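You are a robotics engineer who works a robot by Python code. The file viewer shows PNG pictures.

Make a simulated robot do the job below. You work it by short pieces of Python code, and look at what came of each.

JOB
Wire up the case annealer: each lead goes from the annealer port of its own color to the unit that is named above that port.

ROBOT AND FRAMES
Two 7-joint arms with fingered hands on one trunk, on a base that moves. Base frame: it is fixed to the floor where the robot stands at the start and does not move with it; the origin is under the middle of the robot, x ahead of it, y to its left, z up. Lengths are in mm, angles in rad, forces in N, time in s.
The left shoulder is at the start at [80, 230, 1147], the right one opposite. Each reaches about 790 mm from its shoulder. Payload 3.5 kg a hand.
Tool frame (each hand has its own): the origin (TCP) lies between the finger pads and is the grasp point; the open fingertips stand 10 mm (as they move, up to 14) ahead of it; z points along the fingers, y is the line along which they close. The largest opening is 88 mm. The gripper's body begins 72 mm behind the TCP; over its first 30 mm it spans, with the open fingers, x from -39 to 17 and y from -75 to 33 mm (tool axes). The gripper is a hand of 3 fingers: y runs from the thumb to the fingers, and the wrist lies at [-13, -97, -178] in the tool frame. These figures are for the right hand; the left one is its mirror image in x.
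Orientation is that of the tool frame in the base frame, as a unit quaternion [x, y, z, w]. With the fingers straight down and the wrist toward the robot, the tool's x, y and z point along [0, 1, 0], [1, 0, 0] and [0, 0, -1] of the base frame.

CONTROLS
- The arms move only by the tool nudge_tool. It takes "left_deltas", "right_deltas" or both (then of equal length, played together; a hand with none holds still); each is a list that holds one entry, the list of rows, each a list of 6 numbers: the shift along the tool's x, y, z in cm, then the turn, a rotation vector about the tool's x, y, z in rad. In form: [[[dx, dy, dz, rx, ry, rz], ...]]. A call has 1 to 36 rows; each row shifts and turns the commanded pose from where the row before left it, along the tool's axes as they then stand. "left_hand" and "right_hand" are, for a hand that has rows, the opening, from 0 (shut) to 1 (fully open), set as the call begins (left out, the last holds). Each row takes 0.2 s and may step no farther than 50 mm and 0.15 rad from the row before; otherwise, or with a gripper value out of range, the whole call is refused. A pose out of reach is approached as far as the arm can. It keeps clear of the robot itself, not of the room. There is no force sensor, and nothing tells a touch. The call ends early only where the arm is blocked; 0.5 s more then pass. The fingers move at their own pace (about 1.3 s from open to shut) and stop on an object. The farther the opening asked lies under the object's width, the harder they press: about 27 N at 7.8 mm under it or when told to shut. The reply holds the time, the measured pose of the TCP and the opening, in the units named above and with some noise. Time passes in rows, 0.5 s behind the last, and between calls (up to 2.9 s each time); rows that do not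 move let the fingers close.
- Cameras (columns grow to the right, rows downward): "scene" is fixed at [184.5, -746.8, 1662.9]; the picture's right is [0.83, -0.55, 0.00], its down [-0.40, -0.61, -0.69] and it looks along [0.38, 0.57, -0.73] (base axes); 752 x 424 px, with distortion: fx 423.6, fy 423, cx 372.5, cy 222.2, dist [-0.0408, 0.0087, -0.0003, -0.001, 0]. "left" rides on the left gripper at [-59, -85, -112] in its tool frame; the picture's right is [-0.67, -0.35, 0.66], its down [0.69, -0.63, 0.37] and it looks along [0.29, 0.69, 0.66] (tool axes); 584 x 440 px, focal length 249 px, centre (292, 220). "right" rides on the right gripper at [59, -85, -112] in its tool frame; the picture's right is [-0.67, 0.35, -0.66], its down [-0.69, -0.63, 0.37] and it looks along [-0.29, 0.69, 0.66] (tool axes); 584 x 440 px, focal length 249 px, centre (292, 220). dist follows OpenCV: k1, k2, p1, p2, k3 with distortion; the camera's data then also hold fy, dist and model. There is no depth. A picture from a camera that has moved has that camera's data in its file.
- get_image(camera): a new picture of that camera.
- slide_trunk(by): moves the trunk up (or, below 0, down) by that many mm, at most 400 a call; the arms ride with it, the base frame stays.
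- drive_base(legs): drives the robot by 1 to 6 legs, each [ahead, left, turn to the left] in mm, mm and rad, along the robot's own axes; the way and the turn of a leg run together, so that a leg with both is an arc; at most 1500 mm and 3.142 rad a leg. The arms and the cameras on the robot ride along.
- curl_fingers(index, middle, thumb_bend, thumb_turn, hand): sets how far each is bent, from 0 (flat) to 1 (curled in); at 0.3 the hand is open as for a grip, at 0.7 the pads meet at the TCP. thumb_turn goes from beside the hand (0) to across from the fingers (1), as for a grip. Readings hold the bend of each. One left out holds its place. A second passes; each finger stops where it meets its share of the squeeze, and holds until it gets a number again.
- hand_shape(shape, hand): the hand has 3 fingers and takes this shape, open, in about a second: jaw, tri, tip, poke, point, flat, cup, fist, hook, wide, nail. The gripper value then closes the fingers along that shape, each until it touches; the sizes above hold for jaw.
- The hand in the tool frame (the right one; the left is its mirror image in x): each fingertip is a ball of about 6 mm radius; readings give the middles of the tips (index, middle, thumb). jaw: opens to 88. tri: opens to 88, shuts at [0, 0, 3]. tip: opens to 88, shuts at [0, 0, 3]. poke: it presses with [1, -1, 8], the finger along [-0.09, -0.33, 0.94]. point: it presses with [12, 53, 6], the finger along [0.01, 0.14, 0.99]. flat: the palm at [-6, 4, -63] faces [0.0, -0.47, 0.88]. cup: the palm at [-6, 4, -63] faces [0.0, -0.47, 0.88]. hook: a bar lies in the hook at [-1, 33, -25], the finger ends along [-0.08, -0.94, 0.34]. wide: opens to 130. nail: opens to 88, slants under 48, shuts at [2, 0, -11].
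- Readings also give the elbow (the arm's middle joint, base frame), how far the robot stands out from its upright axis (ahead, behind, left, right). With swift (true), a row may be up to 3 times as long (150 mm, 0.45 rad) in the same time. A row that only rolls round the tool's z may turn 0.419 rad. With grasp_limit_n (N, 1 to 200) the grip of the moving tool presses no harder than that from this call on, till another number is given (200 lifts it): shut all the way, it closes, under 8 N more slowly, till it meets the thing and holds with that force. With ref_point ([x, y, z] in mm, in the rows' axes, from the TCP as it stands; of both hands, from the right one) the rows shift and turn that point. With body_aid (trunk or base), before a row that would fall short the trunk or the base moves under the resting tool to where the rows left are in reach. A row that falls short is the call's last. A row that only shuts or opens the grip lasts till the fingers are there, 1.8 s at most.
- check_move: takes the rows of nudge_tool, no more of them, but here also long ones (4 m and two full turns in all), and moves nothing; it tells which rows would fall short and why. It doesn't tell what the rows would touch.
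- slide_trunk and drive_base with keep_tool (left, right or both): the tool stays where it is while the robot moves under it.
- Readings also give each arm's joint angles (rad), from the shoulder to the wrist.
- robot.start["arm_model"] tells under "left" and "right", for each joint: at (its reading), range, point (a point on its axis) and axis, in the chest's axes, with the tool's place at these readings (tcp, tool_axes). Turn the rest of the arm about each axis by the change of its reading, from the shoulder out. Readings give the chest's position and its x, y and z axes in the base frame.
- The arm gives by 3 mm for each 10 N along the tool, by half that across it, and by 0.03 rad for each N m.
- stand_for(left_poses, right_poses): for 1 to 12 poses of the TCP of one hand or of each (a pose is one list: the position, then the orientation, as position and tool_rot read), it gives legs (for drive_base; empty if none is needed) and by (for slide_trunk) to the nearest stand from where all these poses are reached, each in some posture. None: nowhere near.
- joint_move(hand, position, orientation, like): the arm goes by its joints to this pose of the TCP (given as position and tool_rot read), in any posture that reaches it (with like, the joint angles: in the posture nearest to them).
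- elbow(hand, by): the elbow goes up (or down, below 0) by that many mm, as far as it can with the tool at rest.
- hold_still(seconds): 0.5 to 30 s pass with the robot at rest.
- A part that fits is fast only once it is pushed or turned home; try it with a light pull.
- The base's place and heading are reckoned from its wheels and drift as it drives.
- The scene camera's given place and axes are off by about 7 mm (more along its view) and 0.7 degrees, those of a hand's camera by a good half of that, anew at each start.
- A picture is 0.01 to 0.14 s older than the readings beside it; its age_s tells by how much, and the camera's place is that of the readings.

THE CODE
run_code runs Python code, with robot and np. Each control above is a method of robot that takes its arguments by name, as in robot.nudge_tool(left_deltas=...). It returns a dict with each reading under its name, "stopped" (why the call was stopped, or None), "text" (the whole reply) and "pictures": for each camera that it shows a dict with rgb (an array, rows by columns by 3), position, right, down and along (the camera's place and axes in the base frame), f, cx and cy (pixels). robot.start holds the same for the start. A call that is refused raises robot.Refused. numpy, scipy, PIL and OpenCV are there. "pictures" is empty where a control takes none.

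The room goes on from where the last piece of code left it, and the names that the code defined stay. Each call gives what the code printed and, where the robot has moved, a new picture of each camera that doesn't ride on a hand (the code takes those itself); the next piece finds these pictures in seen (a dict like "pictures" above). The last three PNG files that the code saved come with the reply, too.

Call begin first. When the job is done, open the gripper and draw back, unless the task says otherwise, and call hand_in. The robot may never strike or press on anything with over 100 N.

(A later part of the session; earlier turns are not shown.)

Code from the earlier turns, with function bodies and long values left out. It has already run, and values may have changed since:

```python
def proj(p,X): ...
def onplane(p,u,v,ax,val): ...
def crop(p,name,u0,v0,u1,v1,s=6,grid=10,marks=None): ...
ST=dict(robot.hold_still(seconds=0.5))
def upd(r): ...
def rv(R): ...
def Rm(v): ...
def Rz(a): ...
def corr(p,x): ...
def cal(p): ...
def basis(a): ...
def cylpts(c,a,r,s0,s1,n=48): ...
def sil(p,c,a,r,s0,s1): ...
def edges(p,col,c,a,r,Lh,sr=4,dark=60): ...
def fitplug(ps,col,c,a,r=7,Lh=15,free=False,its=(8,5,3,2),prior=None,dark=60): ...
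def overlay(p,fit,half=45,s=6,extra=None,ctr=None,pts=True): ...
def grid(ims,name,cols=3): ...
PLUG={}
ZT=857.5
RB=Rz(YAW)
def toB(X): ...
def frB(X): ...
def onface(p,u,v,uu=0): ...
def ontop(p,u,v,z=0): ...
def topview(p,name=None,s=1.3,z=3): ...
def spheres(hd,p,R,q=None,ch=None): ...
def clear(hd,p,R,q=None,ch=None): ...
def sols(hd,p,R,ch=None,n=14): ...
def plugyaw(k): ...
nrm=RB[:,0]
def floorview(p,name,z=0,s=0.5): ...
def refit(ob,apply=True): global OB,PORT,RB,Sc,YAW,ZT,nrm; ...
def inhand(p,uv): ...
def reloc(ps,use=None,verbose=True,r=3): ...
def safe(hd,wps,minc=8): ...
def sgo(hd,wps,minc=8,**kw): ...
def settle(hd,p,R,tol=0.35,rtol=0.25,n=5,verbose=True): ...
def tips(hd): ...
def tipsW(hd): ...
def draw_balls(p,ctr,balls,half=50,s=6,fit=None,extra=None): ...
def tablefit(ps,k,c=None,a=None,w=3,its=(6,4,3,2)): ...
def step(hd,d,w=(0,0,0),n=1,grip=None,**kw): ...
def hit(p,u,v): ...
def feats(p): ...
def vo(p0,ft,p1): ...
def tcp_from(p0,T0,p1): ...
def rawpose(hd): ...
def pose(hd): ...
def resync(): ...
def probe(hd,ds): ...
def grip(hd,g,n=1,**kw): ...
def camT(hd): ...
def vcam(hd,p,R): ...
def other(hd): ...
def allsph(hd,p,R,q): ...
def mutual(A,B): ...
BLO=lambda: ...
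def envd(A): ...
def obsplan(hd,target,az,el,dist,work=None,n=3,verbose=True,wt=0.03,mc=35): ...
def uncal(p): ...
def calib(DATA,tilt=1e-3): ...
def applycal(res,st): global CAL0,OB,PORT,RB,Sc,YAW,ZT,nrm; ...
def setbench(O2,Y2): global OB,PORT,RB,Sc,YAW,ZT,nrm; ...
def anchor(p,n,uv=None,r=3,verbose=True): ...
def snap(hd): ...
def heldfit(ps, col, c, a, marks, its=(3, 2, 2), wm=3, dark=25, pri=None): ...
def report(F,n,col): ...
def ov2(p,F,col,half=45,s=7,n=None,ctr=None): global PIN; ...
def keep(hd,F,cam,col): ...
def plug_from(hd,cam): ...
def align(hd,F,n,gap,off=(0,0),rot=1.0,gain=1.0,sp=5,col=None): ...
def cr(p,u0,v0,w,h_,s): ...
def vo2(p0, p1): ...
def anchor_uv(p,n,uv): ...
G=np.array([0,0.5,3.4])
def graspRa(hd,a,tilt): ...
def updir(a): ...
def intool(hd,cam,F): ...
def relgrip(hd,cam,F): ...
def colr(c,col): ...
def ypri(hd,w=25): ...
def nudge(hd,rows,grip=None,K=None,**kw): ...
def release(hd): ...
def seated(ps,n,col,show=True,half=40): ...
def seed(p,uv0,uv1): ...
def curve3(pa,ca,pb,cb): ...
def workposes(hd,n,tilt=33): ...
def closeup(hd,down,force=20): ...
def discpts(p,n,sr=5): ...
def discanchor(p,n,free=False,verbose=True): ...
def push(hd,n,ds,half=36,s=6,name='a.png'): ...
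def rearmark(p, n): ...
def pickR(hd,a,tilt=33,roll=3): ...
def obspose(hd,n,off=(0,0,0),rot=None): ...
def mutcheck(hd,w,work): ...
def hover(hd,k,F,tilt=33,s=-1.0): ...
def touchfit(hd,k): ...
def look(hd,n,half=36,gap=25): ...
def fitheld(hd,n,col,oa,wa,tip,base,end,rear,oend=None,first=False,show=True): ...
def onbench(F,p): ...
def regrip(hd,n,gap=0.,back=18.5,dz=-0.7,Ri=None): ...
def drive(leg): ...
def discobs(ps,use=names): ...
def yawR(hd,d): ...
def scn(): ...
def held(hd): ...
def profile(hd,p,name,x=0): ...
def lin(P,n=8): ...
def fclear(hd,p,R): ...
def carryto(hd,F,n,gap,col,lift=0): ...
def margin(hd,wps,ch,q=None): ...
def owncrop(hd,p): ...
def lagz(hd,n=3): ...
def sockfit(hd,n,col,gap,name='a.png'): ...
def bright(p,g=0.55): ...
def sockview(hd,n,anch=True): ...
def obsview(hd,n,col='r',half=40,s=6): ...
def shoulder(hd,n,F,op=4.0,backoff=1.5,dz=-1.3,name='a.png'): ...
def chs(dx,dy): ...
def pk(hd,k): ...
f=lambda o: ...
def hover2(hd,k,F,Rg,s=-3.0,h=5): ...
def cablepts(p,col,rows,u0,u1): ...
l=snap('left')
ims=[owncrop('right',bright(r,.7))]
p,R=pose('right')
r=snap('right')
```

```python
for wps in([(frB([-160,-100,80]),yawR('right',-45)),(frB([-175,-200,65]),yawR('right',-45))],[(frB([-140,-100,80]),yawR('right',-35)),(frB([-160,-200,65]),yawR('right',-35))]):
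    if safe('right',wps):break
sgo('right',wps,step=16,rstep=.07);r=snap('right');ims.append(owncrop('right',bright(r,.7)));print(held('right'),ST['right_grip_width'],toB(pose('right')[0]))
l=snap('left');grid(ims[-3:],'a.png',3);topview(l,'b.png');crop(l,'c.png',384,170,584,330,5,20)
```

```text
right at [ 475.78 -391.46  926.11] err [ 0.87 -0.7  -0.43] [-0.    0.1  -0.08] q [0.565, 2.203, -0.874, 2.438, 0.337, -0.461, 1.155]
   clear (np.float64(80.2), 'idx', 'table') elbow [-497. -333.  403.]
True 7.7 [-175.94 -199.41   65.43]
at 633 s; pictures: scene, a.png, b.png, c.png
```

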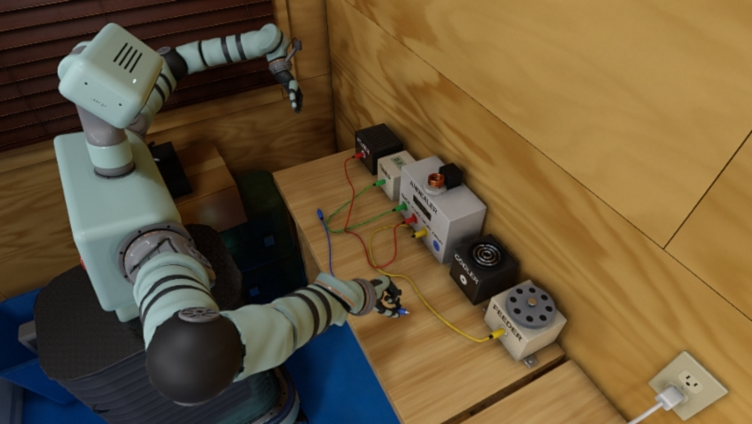

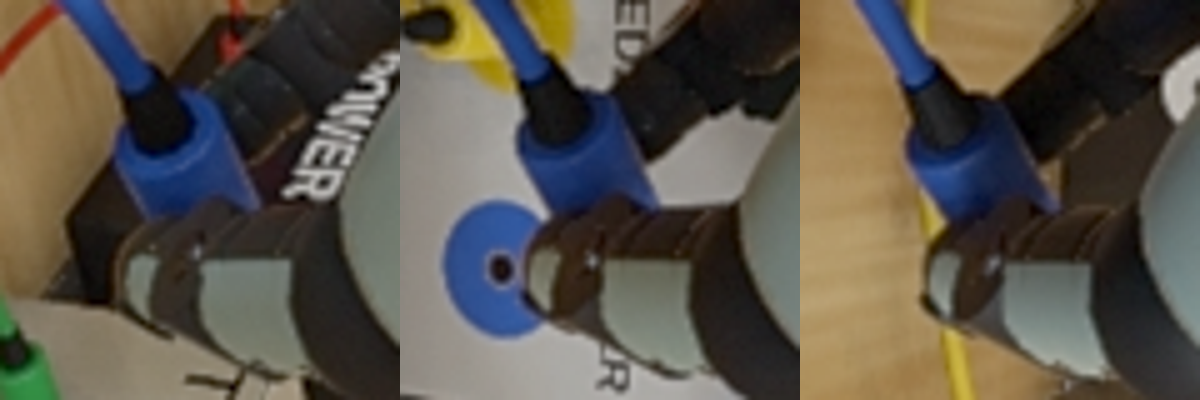

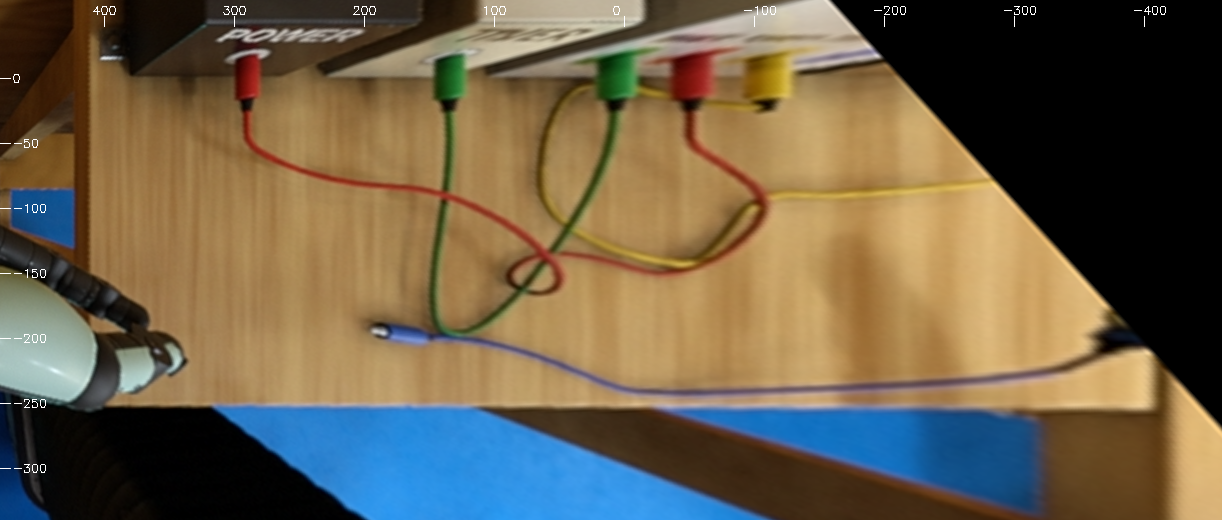

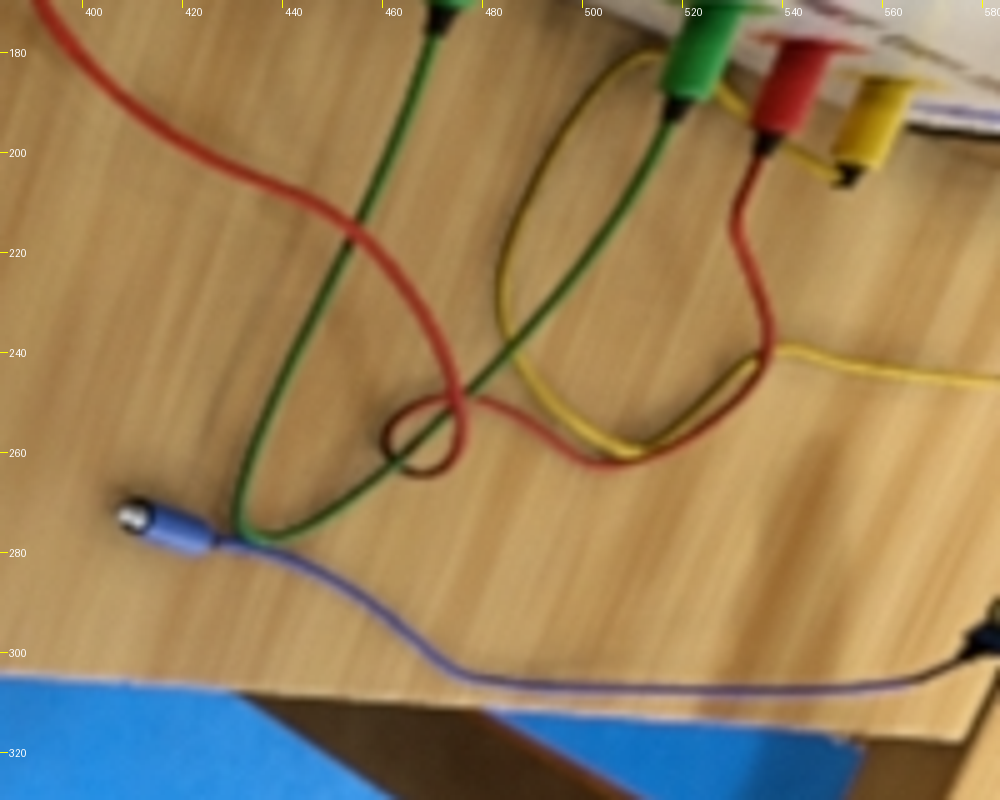

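```python
sgo('right',[(frB([-165,-335,45]),yawR('right',-50))],step=14,rstep=.07);r=snap('right');ims.append(owncrop('right',bright(r,.7)));print(held('right'),ST['right_grip_width'])
l=snap('left');topview(l,'b.png')
sgo('right',[(frB([-135,-260,30]),yawR('right',-35))],step=14,rstep=.07);r=snap('right');ims.append(owncrop('right',bright(r,.7)));print(held('right'),ST['right_grip_width'])
grid(ims[-3:],'a.png',3);grid([snap('left')['rgb'],r['rgb']],'c.png',2)
```

```text
right at [ 470.56 -527.77  905.21] err [0.55 0.35 0.47] [-0.01  0.04  0.24] q [1.0, 2.19, -1.494, 2.086, -0.173, -0.084, 1.304]
   clear (np.float64(59.3), 'idx', 'table') elbow [-524. -348.  381.]
True 6.8
right at [ 510.1  -456.02  890.75] err [-0.6  -0.33 -0.07] [-0.19 -0.01  0.03] q [0.794, 2.053, -1.213, 2.084, -0.194, -0.016, 1.18]
   clear (np.float64(44.9), 'idx', 'table') elbow [-490. -354.  359.]
True 6.8
at 638 s; pictures: scene, b.png, a.png, c.png
```

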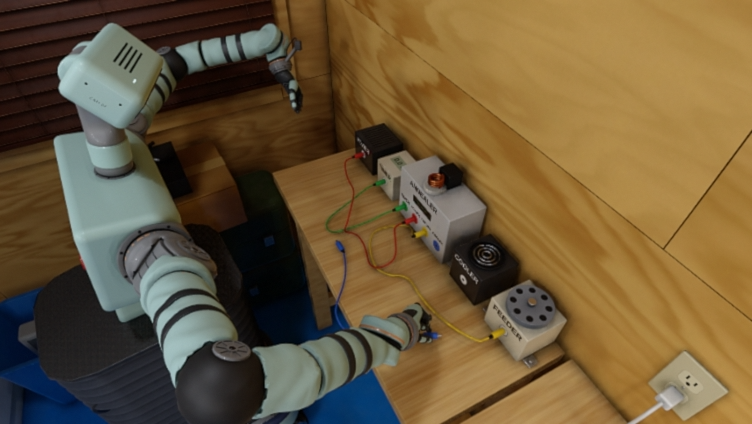

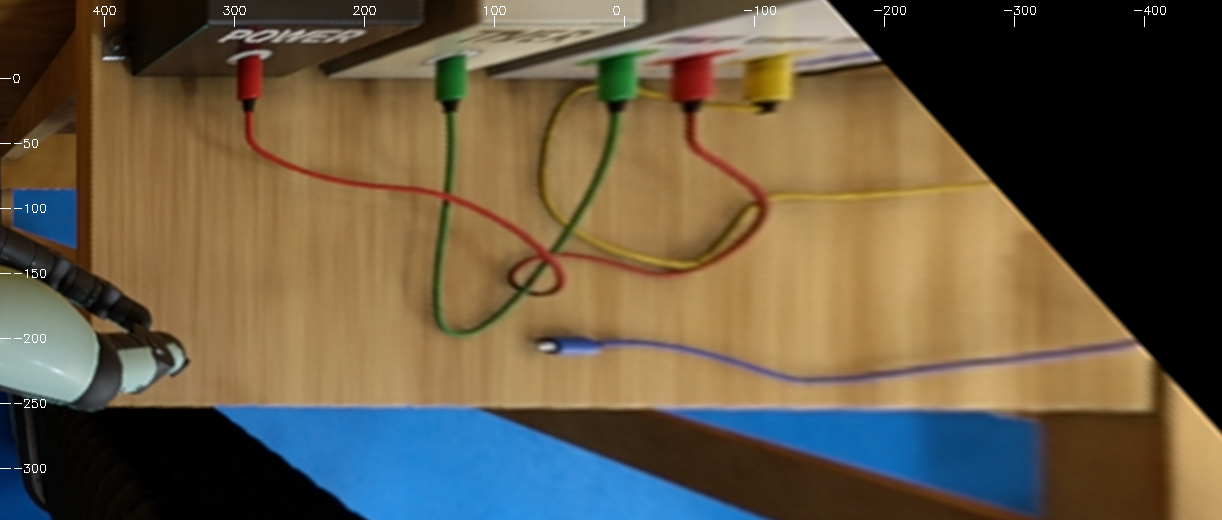

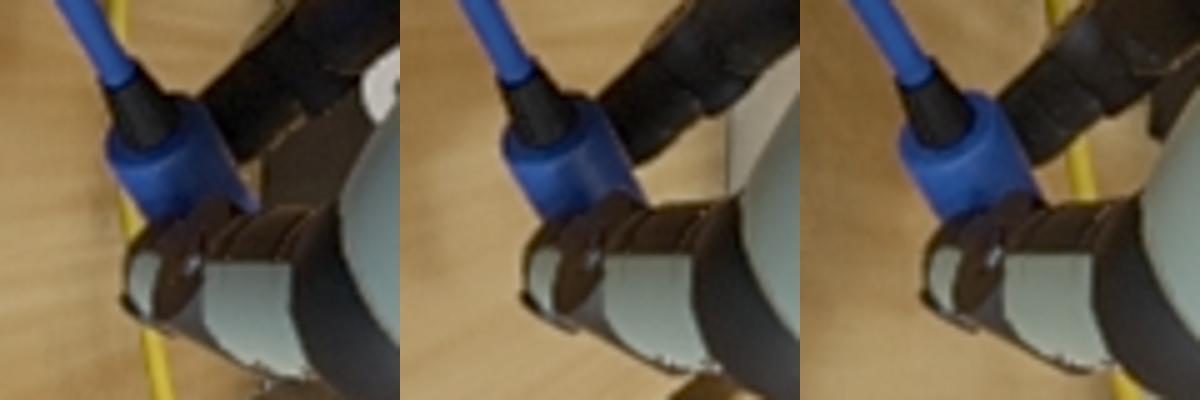

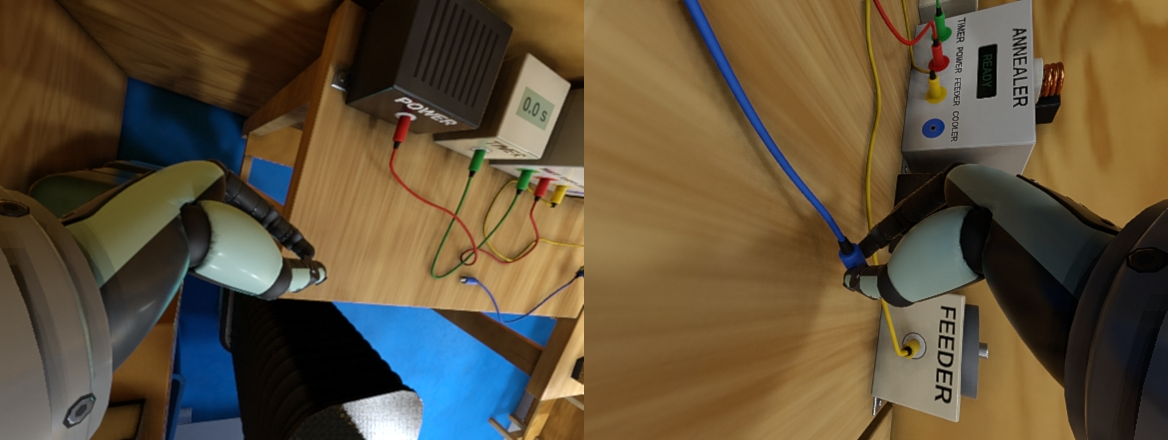

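```python
Rl=yawR('right',-35)
sgo('right',[(frB([-128,-285,20]),Rl),(frB([-128,-285,11]),Rl)],step=8,rstep=.07)
grip('right',26/88,n=3);step('right',[0,0,40],n=3,K=0.8)
r=snap('right');grid([snap('left')['rgb'],r['rgb']],'c.png',2)
print(ST['stands out'],ST['robot x, y, heading'])
```

```text
right at [ 512.94 -481.9   871.8 ] err [ 0.66 -0.09 -0.13] [ 0.08 -0.04  0.03] q [1.264, 2.007, -1.719, 1.984, -0.059, 0.051, 0.918]
   clear (np.float64(25.8), 'idx', 'table') elbow [-485. -361.  342.]
width 24.6 tips [[0.5, 18.3, 3.5], [-7.4, -4.2, -40.4], [0.5, -19.7, 3.6]]
[605.0, 262.0, 539.0, 588.0] [54.9, 7.5, 0.001]
at 642 s; pictures: scene, c.png
```

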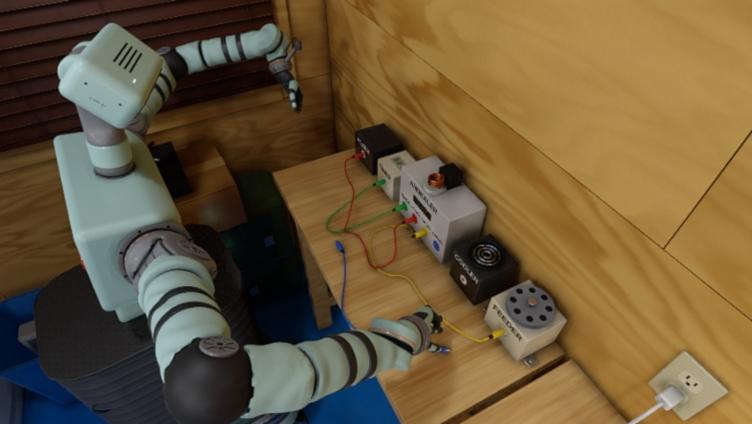

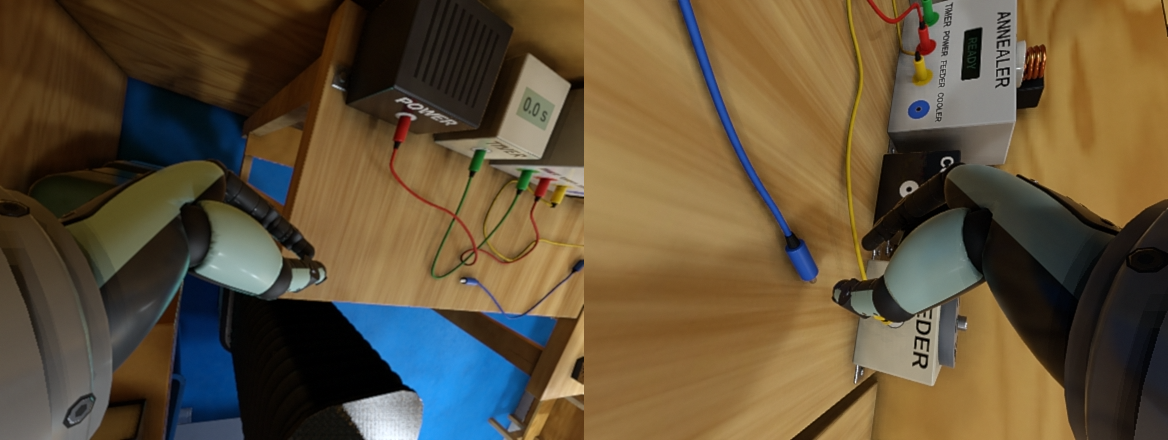

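```python
c0,a0=seed(r,(210,245),(226,275));F=onbench(tablefit([r],'b2',c0,a0),r);PLUG['b2'].update(F);print(toB(F['c']),F['a']@RB,F['n'],F['res'])
l=snap('left');c0,a0=seed(l,(475,282),(464,280));PLUG['b1'].update(c=frB([-206,37,6.2]),a=RB[:,1].copy())
sgo('right',[(frB([-135,-250,100]),yawR('right',-20)),(frB([-140,-110,120]),yawR('right',0))])
drive([0,-128,0])
ps=[snap('left'),snap('right')];grid([p['rgb'] for p in ps],'a.png',2)
ob=discobs(ps);refit(ob,False)
```

```text
[-123.42 -287.15    6.2 ] [ 0.81 -0.58  0.  ] [101] 0.0771960417384463
right at [ 520.63 -307.39  981.23] err [ 1.1   0.62 -0.55] [-0.13  0.09  0.15] q [0.75, 1.988, -0.714, 2.15, -0.82, 0.548, 1.421]
   clear (np.float64(135.3), 'idx', 'table') elbow [-468. -353.  358.]
[54.9, -121.8, 0.006] [605.0, 262.0, 539.0, 594.0] [(np.float64(109.6), 'idx', 'P'), (np.float64(136.1), 'idx', 'table')]
disc: too few 0
[('l', 'P', [-2.9, -0.1]), ('l', 'T', [-2.4, -0.3]), ('l', 'C', [-0.9, 0.5]), ('r', 'P', [0.5, -0.1]), ('r', 'T', [0.5, -0.2]), ('r', 'g', [0.3, -0.7])]
shift [-0.45  2.85 -0.03] yaw -0.04380323791005959 res 0.3 0.6
at 647 s; pictures: scene, a.png
```

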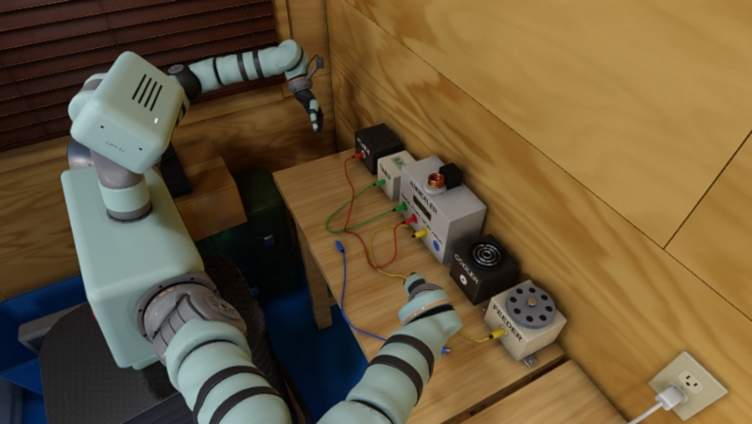

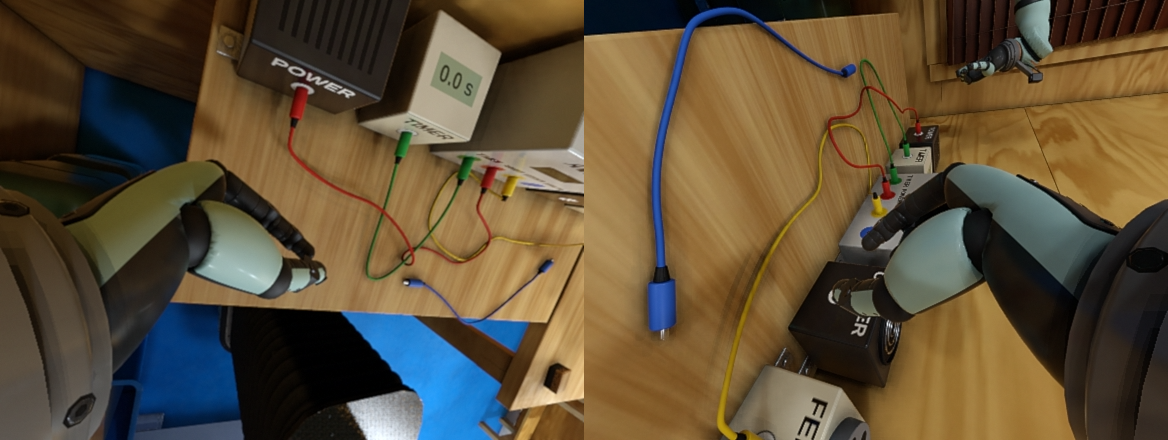

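```python
refit(ob,True)
w=obspose('left','C',(0,8,10));print(toB(w[0]),mutcheck('left',w,workposes('right','C')+[pose('right')]))
p,R=pose('left')
wps=[(frB([-150,100,150]),Rm(0.5*rv(w[1]@R.T))@R),(w[0]+[-25,10,70],w[1]),w]
sgo('left',wps)
a,b=snap('left'),snap('right');grid([a['rgb'],b['rgb']],'a.png',2)
ob2=discobs([a,b]);refit(ob+ob2,False)
```

```text
shift [-0.45  2.85 -0.03] yaw -0.04380323791005959 res 0.3 0.6
[-122.58 -108.26   67.41] [np.float64(61.0), np.float64(38.0), np.float64(109.0)]
left at [ 539.3  -303.91  928.02] err [-0.6  -0.17  0.04] [-0.03 -0.05  0.05] q [1.604, 0.23, -1.152, 0.998, 2.337, -1.442, 1.963]
   clear (np.float64(19.9), 'wrist', 'coil') elbow [-264.  248.  212.]
disc: too few 0
[('l', 'y', [6.4, 1.0]), ('l', 'b', [3.4, 0.7]), ('l', 'C', [-0.3, 0.3]), ('l', 'F', [-2.5, -0.5]), ('r', 'P', [0.0, 0.1])]
shift [ 0.36 -1.76 -2.16] yaw 0.026059914842339833 res 0.54 1.33
at 653 s; pictures: scene, a.png
```

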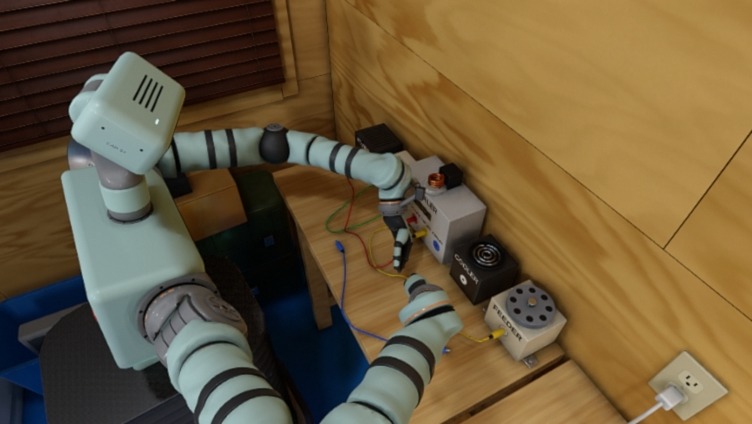

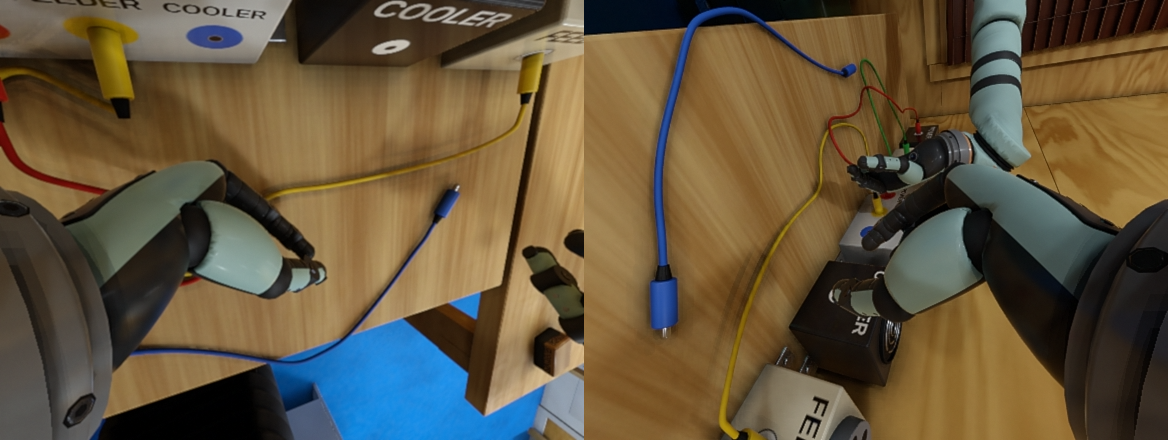

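```python
a2=discanchor(a,'C')
ya=[(280,192),(310,188),(340,183.5),(370,178),(400,171),(430,163),(460,154),(490,143),(510,130)]
yb=[(238,185),(228,200),(210,218),(193,238),(178,262),(166,290),(155,325),(146,360),(140,400),(139,420)]
YC=toB(curve3(a2,ya,b,yb));print(YC.round(1))
print(np.array([toB(onplane(a2,*u,2,ZT+1.9)) for u in ya]).round(1))
F=tablefit([a2,b],'b2');print(toB(F['c']),F['a']@RB,F['n'],F['res']);PLUG['b2'].update(F)
Rg=pickR('right',F['a']);tp=F['c']-Rg@G;tp[2]=ZT+9
print(mutcheck('left',pose('left'),[(tp,Rg)]))
sgo('right',(tp+[0,0,35],Rg),grip=24/88)
r=snap('right');F=onbench(tablefit([r],'b2'),r);print(toB(F['c']),F['a']@RB,F['n'],F['res'])
F2=hover2('right','b2',F,pickR('right',F['a']),s=-3.5);print(toB(tipsW('right')))
l=snap('left');l2=discanchor(l,'C');grid([draw_balls(l2,F2['c'],tipsW('right')[[0,2]],35,10,F2)],'b.png',1)
```

```text
disc left C 90 res 0.22 shift [ 0.11 -0.1   0.12] hole px [389.84  47.05] r 11.4
[[ -89.8 -113.6    4.9]
 [ -89.6 -138.9    5.6]
 [ -89.3 -167.7    3.5]
 [ -87.9 -197.7    3.6]
 [ -84.5 -226.8    7.4]
 [ -79.6 -253.7   14.3]
 [ -73.7 -278.5   22.7]
 [ -66.1 -301.6   31.5]
 [ -56.4 -317.3   36.3]]
[[ -90.2 -114.5    1.9]
 [ -90.2 -140.5    1.9]
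 [ -89.7 -168.6    1.9]
 [ -88.3 -198.9    1.9]
 [ -85.3 -231.7    1.9]
 [ -81.2 -267.     1.9]
 [ -75.8 -305.2    1.9]
 [ -67.8 -346.1    1.9]
 [ -56.3 -373.7    1.9]]
[-122.42 -288.78    5.4 ] [ 0.81 -0.58  0.  ] [46, 126] 0.2748212800387009
[np.float64(114.0)]
right at [ 516.46 -483.82  904.2 ] err [-0.21  1.18  0.45] [ 0.12 -0.1  -0.01] q [-0.258, 2.251, -0.094, 2.274, 0.003, -0.4, 1.492]
   clear (np.float64(58.2), 'idx', 'table') elbow [-415. -436.  410.]
[-123.66 -288.55    6.2 ] [ 0.81 -0.58  0.01] [104] 0.07446886772381678
right at [ 512.25 -479.93  874.46] err [0.19 0.03 0.2 ] [ 0.04 -0.01 -0.05] q [-0.532, 2.203, 0.117, 2.25, -0.033, -0.482, 1.503]
   clear (np.float64(28.5), 'idx', 'table') elbow [-406. -447.  384.]
[-124.37 -287.61    6.2 ] [ 0.81 -0.59 -0.  ] [40] 0.03
plug in tool [ 0.11 -1.01  8.13] [-0.84 -0.    0.54] | pinch rel plug: along -2.5 side 0.7 above 3.8 each [3.8 3.8]
[[-116.05 -272.05   11.67]
 [-145.   -281.75   51.45]
 [-138.21 -302.36    9.78]]
disc left C 90 res 0.25 shift [0.14 0.04 0.02] hole px [390.17  47.28] r 11.4
at 658 s; pictures: scene, a.png, b.png
```

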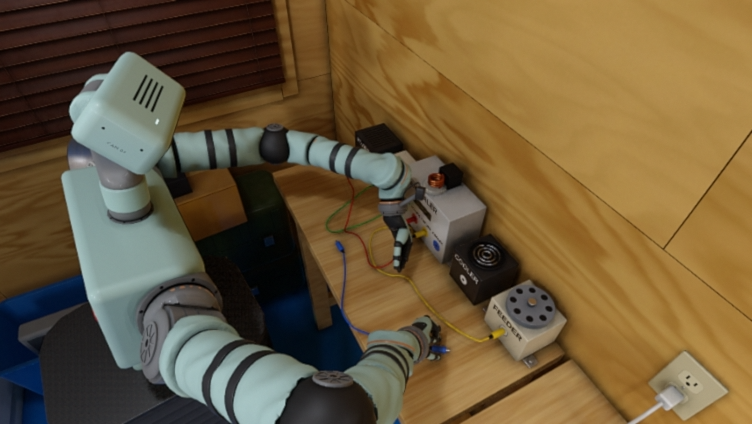

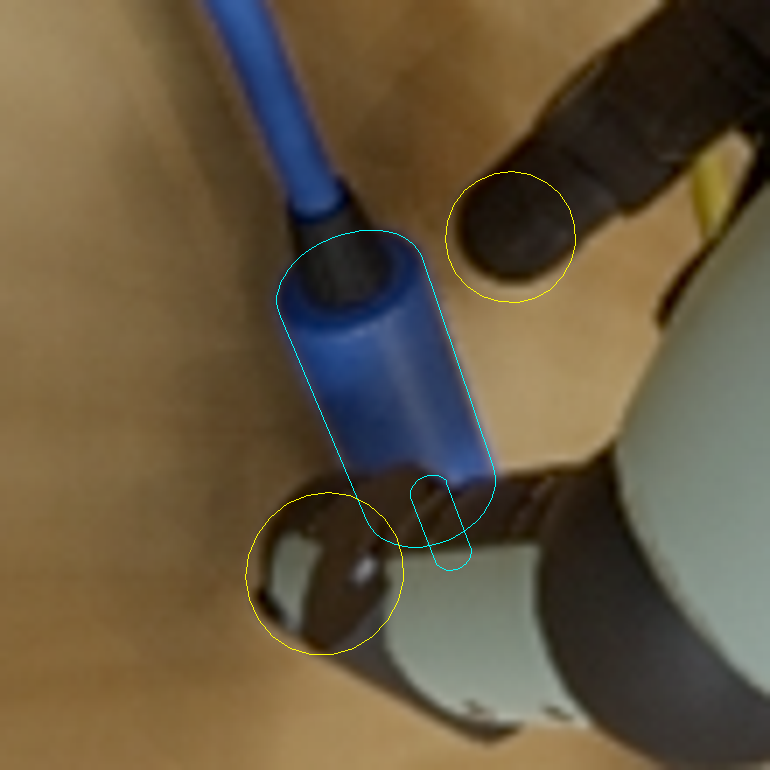

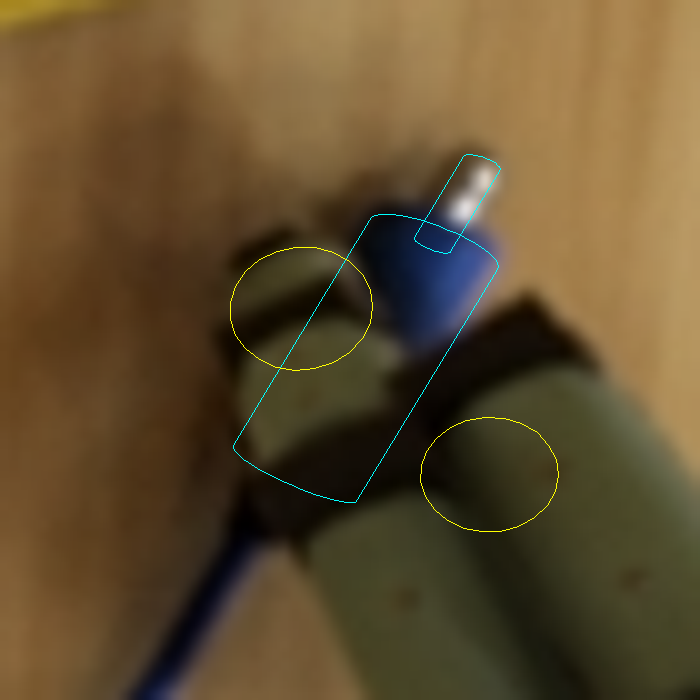

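```python
WC=pose('left')
sgo('left',(WC[0]+RB@[-15,40,10],WC[1]))
c=closeup('right',6.0,force=7)
a_=Rz(-38)@nrm;R2=pickR('right',a_,33)
tgt=frB([-89.0,-182,10])+1.0*a_-R2@G
print(mutcheck('left',pose('left'),[(tgt,R2)]))
sgo('right',[(tgt+RB@[-15,-30,14],R2),(tgt+[0,0,12],R2),(tgt+[0,0,2],R2)],step=10,rstep=.07)
r=snap('right');l=snap('left');print(ST['right_grip_width'],toB(tipsW('right')))
q=proj(l,tgt).astype(int);crop(l,'b.png',q[0]-40,q[1]-40,q[0]+40,q[1]+40,10,5);crop(bright(r,.8),'c.png',225,210,325,330,8,5)
```

```text
left at [ 528.89 -262.85  937.78] err [0.13 0.41 0.25] [-0.    0.05 -0.03] q [1.562, 0.391, -1.15, 1.227, 2.33, -1.428, 2.032]
   clear (np.float64(44.3), 'wrist', 'coil') elbow [-267.  299.  211.]
lag z -2.4439595066194215
width 7.1 tips [[1.1, 7.3, 3.8], [-7.9, -3.2, -44.3], [-0.9, -12.5, 3.1]]
7.1 [  1.1   7.3   3.8  -0.8 -12.9   1. ]
5.3 [  1.1   7.6   4.6  -1.6 -12.8   2.8]
[np.float64(52.0)]
right at [ 561.78 -380.31  876.15] err [ 0.72 -0.76 -0.68] [-0.26 -0.   -0.07] q [-0.909, 2.506, 0.648, 2.171, 0.382, -0.738, 1.538]
   clear (np.float64(30.4), 'idx', 'table') elbow [-329. -377.  383.]
5.3 [[ -84.82 -176.1    11.47]
 [-108.34 -173.96   57.51]
 [ -96.42 -193.09   13.3 ]]
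at 666 s; pictures: scene, a.png, b.png, c.png
```

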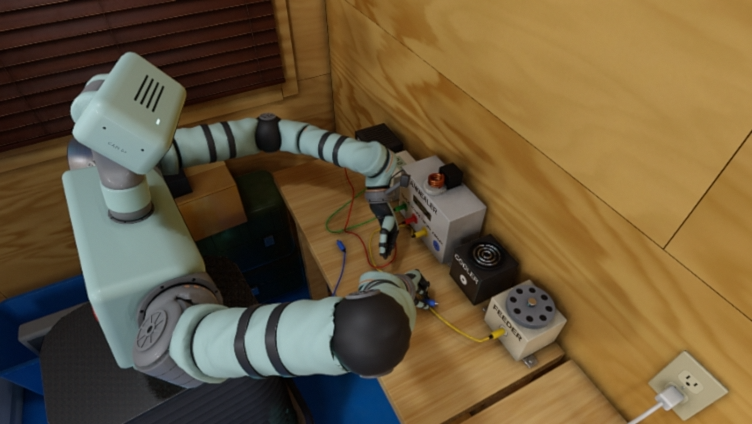

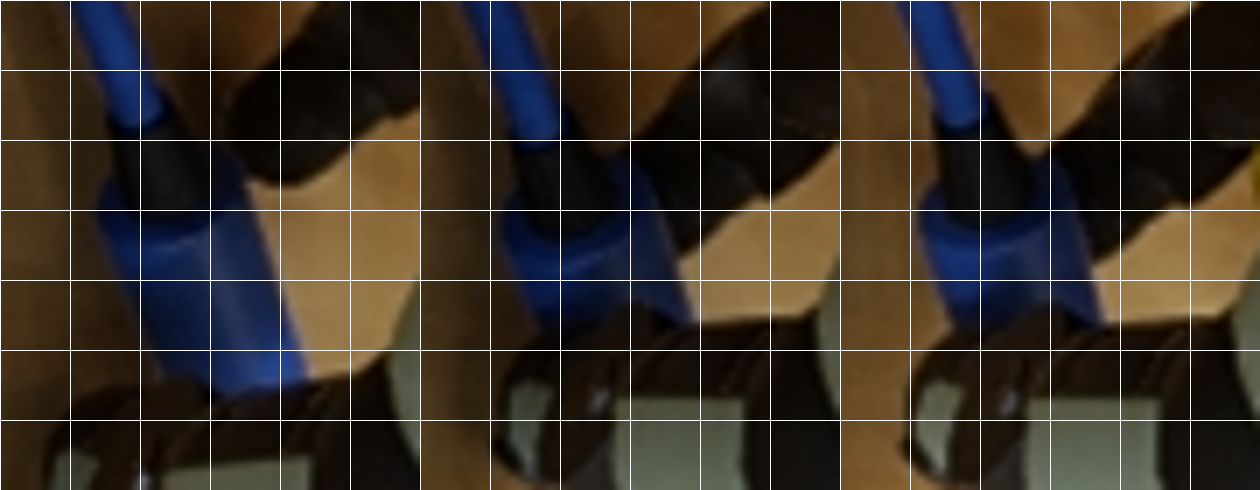

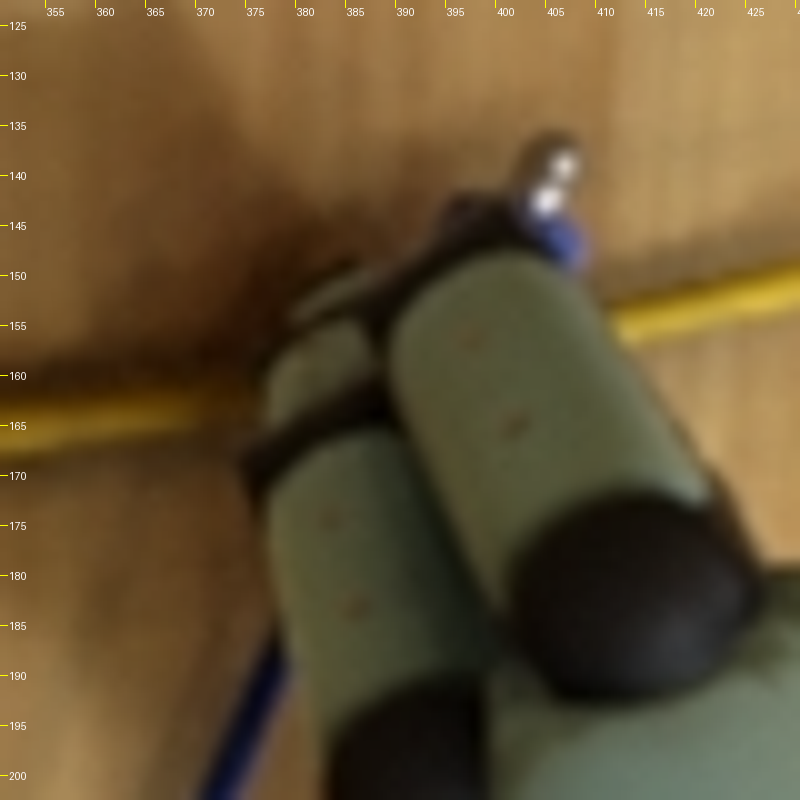

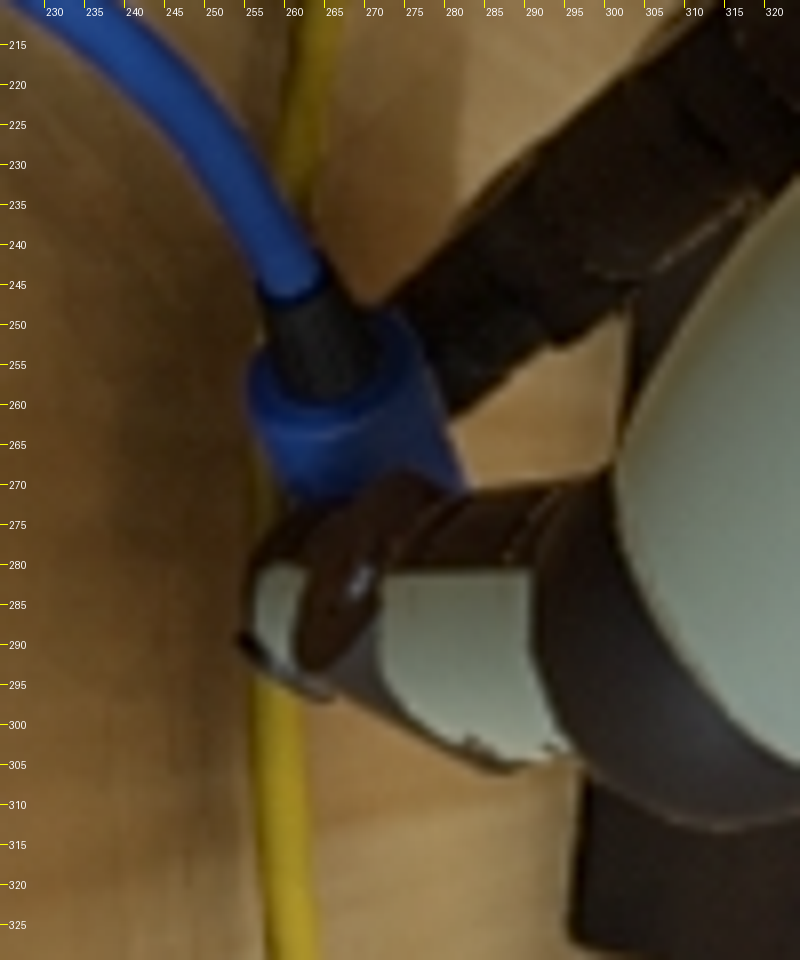

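```python
step('right',[0,0,-1.2],n=1,K=0)
grip('right',18/88,n=3)
p0=pose('right')
r_=upd(robot.elbow(hand='right',by=-110));print(r_['text'][:200]);print(ST['right_joint angles'],toB(ST['right_elbow']),(rawpose('right')[0]-p0[0])@RB,np.degrees(rv(rawpose('right')[1]@p0[1].T)))
r=snap('right');l=snap('left');print(ST['right_grip_width'],toB(tipsW('right')))
crop(l,'b.png',q[0]-40,q[1]-40,q[0]+40,q[1]+40,10,5);crop(bright(r,.8),'c.png',225,210,325,330,8,5)
```

```text
width 14.9 tips [[-0.5, 14.9, 4.0], [-6.6, -2.9, -39.7], [-0.1, -15.7, 3.9]]
t: 669.6
left_position: [530.0, -262.7, 937.3]
left_tool_rot: [0.424, 0.687, -0.576, -0.128]
left_grip_width: 3.1
left_shape: tip
left_bend: [0.69, 0.93, 0.69, 1.0]
left_fingertips: [[-1.0, 7.2, 3.3],
[-1.131, 2.4, 0.913, 2.159, 0.503, -0.782, 1.302] [-332.92 -406.24  349.55] [ 0.85 -0.2  -0.15] [ 0.01  0.19 -0.02]
14.2 [[ -79.58 -171.04   12.04]
 [-106.51 -175.4    51.02]
 [ -98.66 -194.89   10.21]]
at 670 s; pictures: scene, b.png, c.png
```

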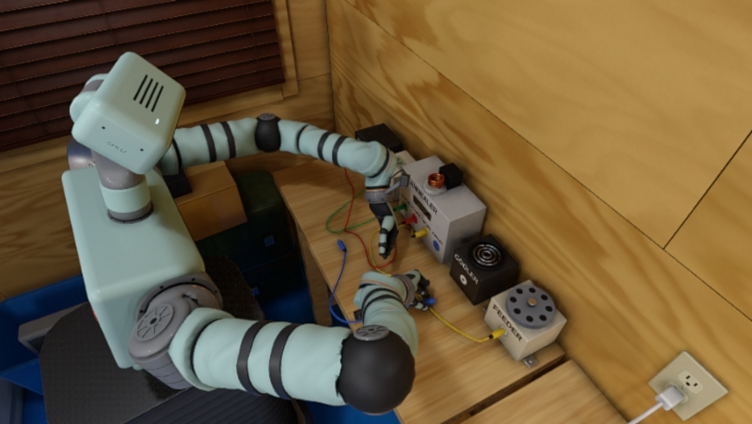

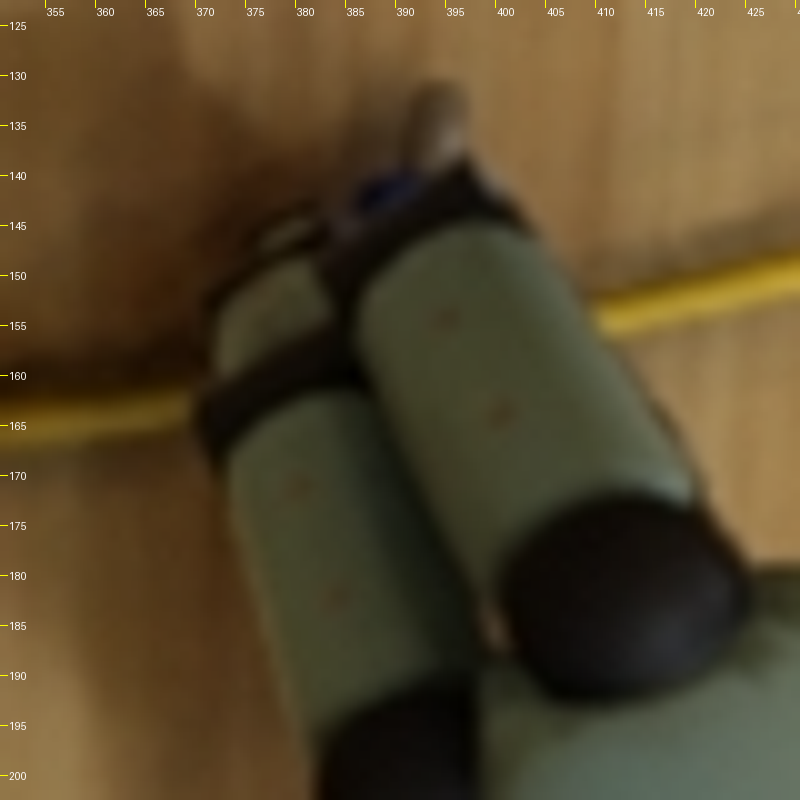

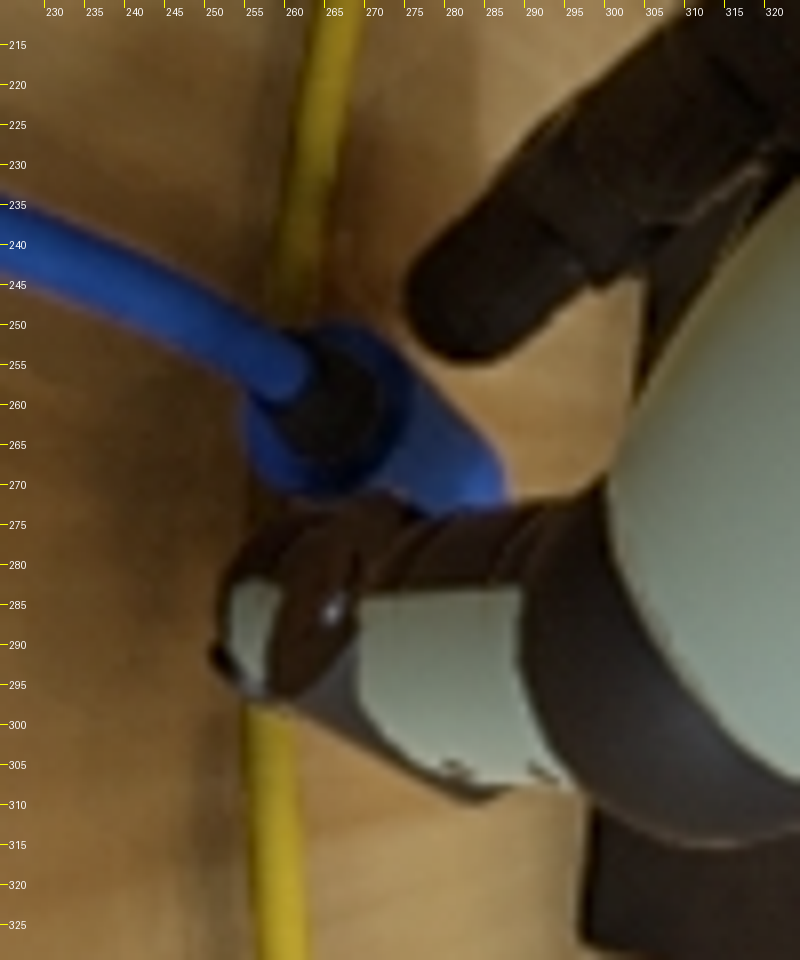

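```python
grip('right',26/88,n=2);resync()
p,R=pose('right')
sgo('right',[(p+RB@[-3,-3,40],R),(frB([-185,-330,110]),yawR('right',-40))],step=15)
r_=upd(robot.elbow(hand='right',by=-130));print(ST['right_joint angles'],toB(ST['right_elbow']).round(),r_['stopped']);resync()
```

```text
width 20.8 tips [[0.1, 20.0, 4.2], [-6.6, -2.9, -39.7], [-2.0, -18.7, 3.0]]
right at [ 450.51 -517.59  971.34] err [ 0.62  0.46 -0.69] [ 0.11  0.13 -0.  ] q [-0.714, 1.417, 0.918, 2.428, 1.431, -0.953, 0.047]
   clear (np.float64(125.4), 'idx', 'table') elbow [-564. -510.  253.]
[-0.197, 1.103, 0.714, 2.454, 1.609, -1.489, 0.024] [-538. -491.  127.] None
at 680 s; pictures: scene
```

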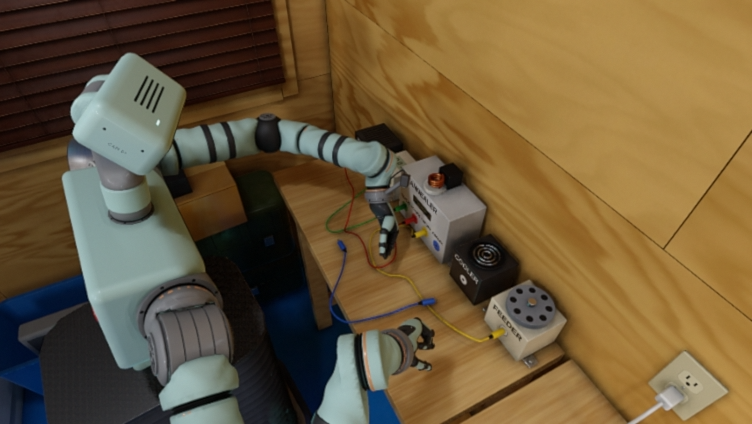

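```python
r_=upd(robot.elbow(hand='right',by=70));print(ST['right_joint angles'],toB(ST['right_elbow']).round(),r_['stopped']);resync()
Rg=pickR('right',Rz(-15)@nrm,30)
sgo('right',[(frB([-130,-240,90]),yawR('right',-25)),(frB([-90,-183,50]),Rg)],step=20,grip=24/88)
r=snap('right');l=snap('left');r2=discanchor(r,'C');l2=discanchor(l,'C')
crop(l2,'b.png',q[0]-40,q[1]-40,q[0]+40,q[1]+40,10,5);crop(r2,'c.png',170,200,270,320,8,5)
```

```text
[-0.433, 1.279, 0.782, 2.442, 1.522, -1.199, 0.024] [-554. -510.  191.] None
right at [ 562.84 -381.85  910.02] err [-0.39 -0.23  0.63] [ 0.22 -0.12 -0.  ] q [0.56, 1.367, -0.37, 2.164, 1.468, -0.967, -0.206]
   clear (np.float64(65.3), 'idx', 'table') elbow [-389. -475.  187.]
disc right C 41 res 0.24 shift [-0.58  1.18 -0.74] hole px [304.1  314.27] r 11.4
disc left C 90 res 0.22 shift [ 0.38 -0.15  0.32] hole px [427.32  32.66] r 11.4
at 684 s; pictures: scene, b.png, c.png
```

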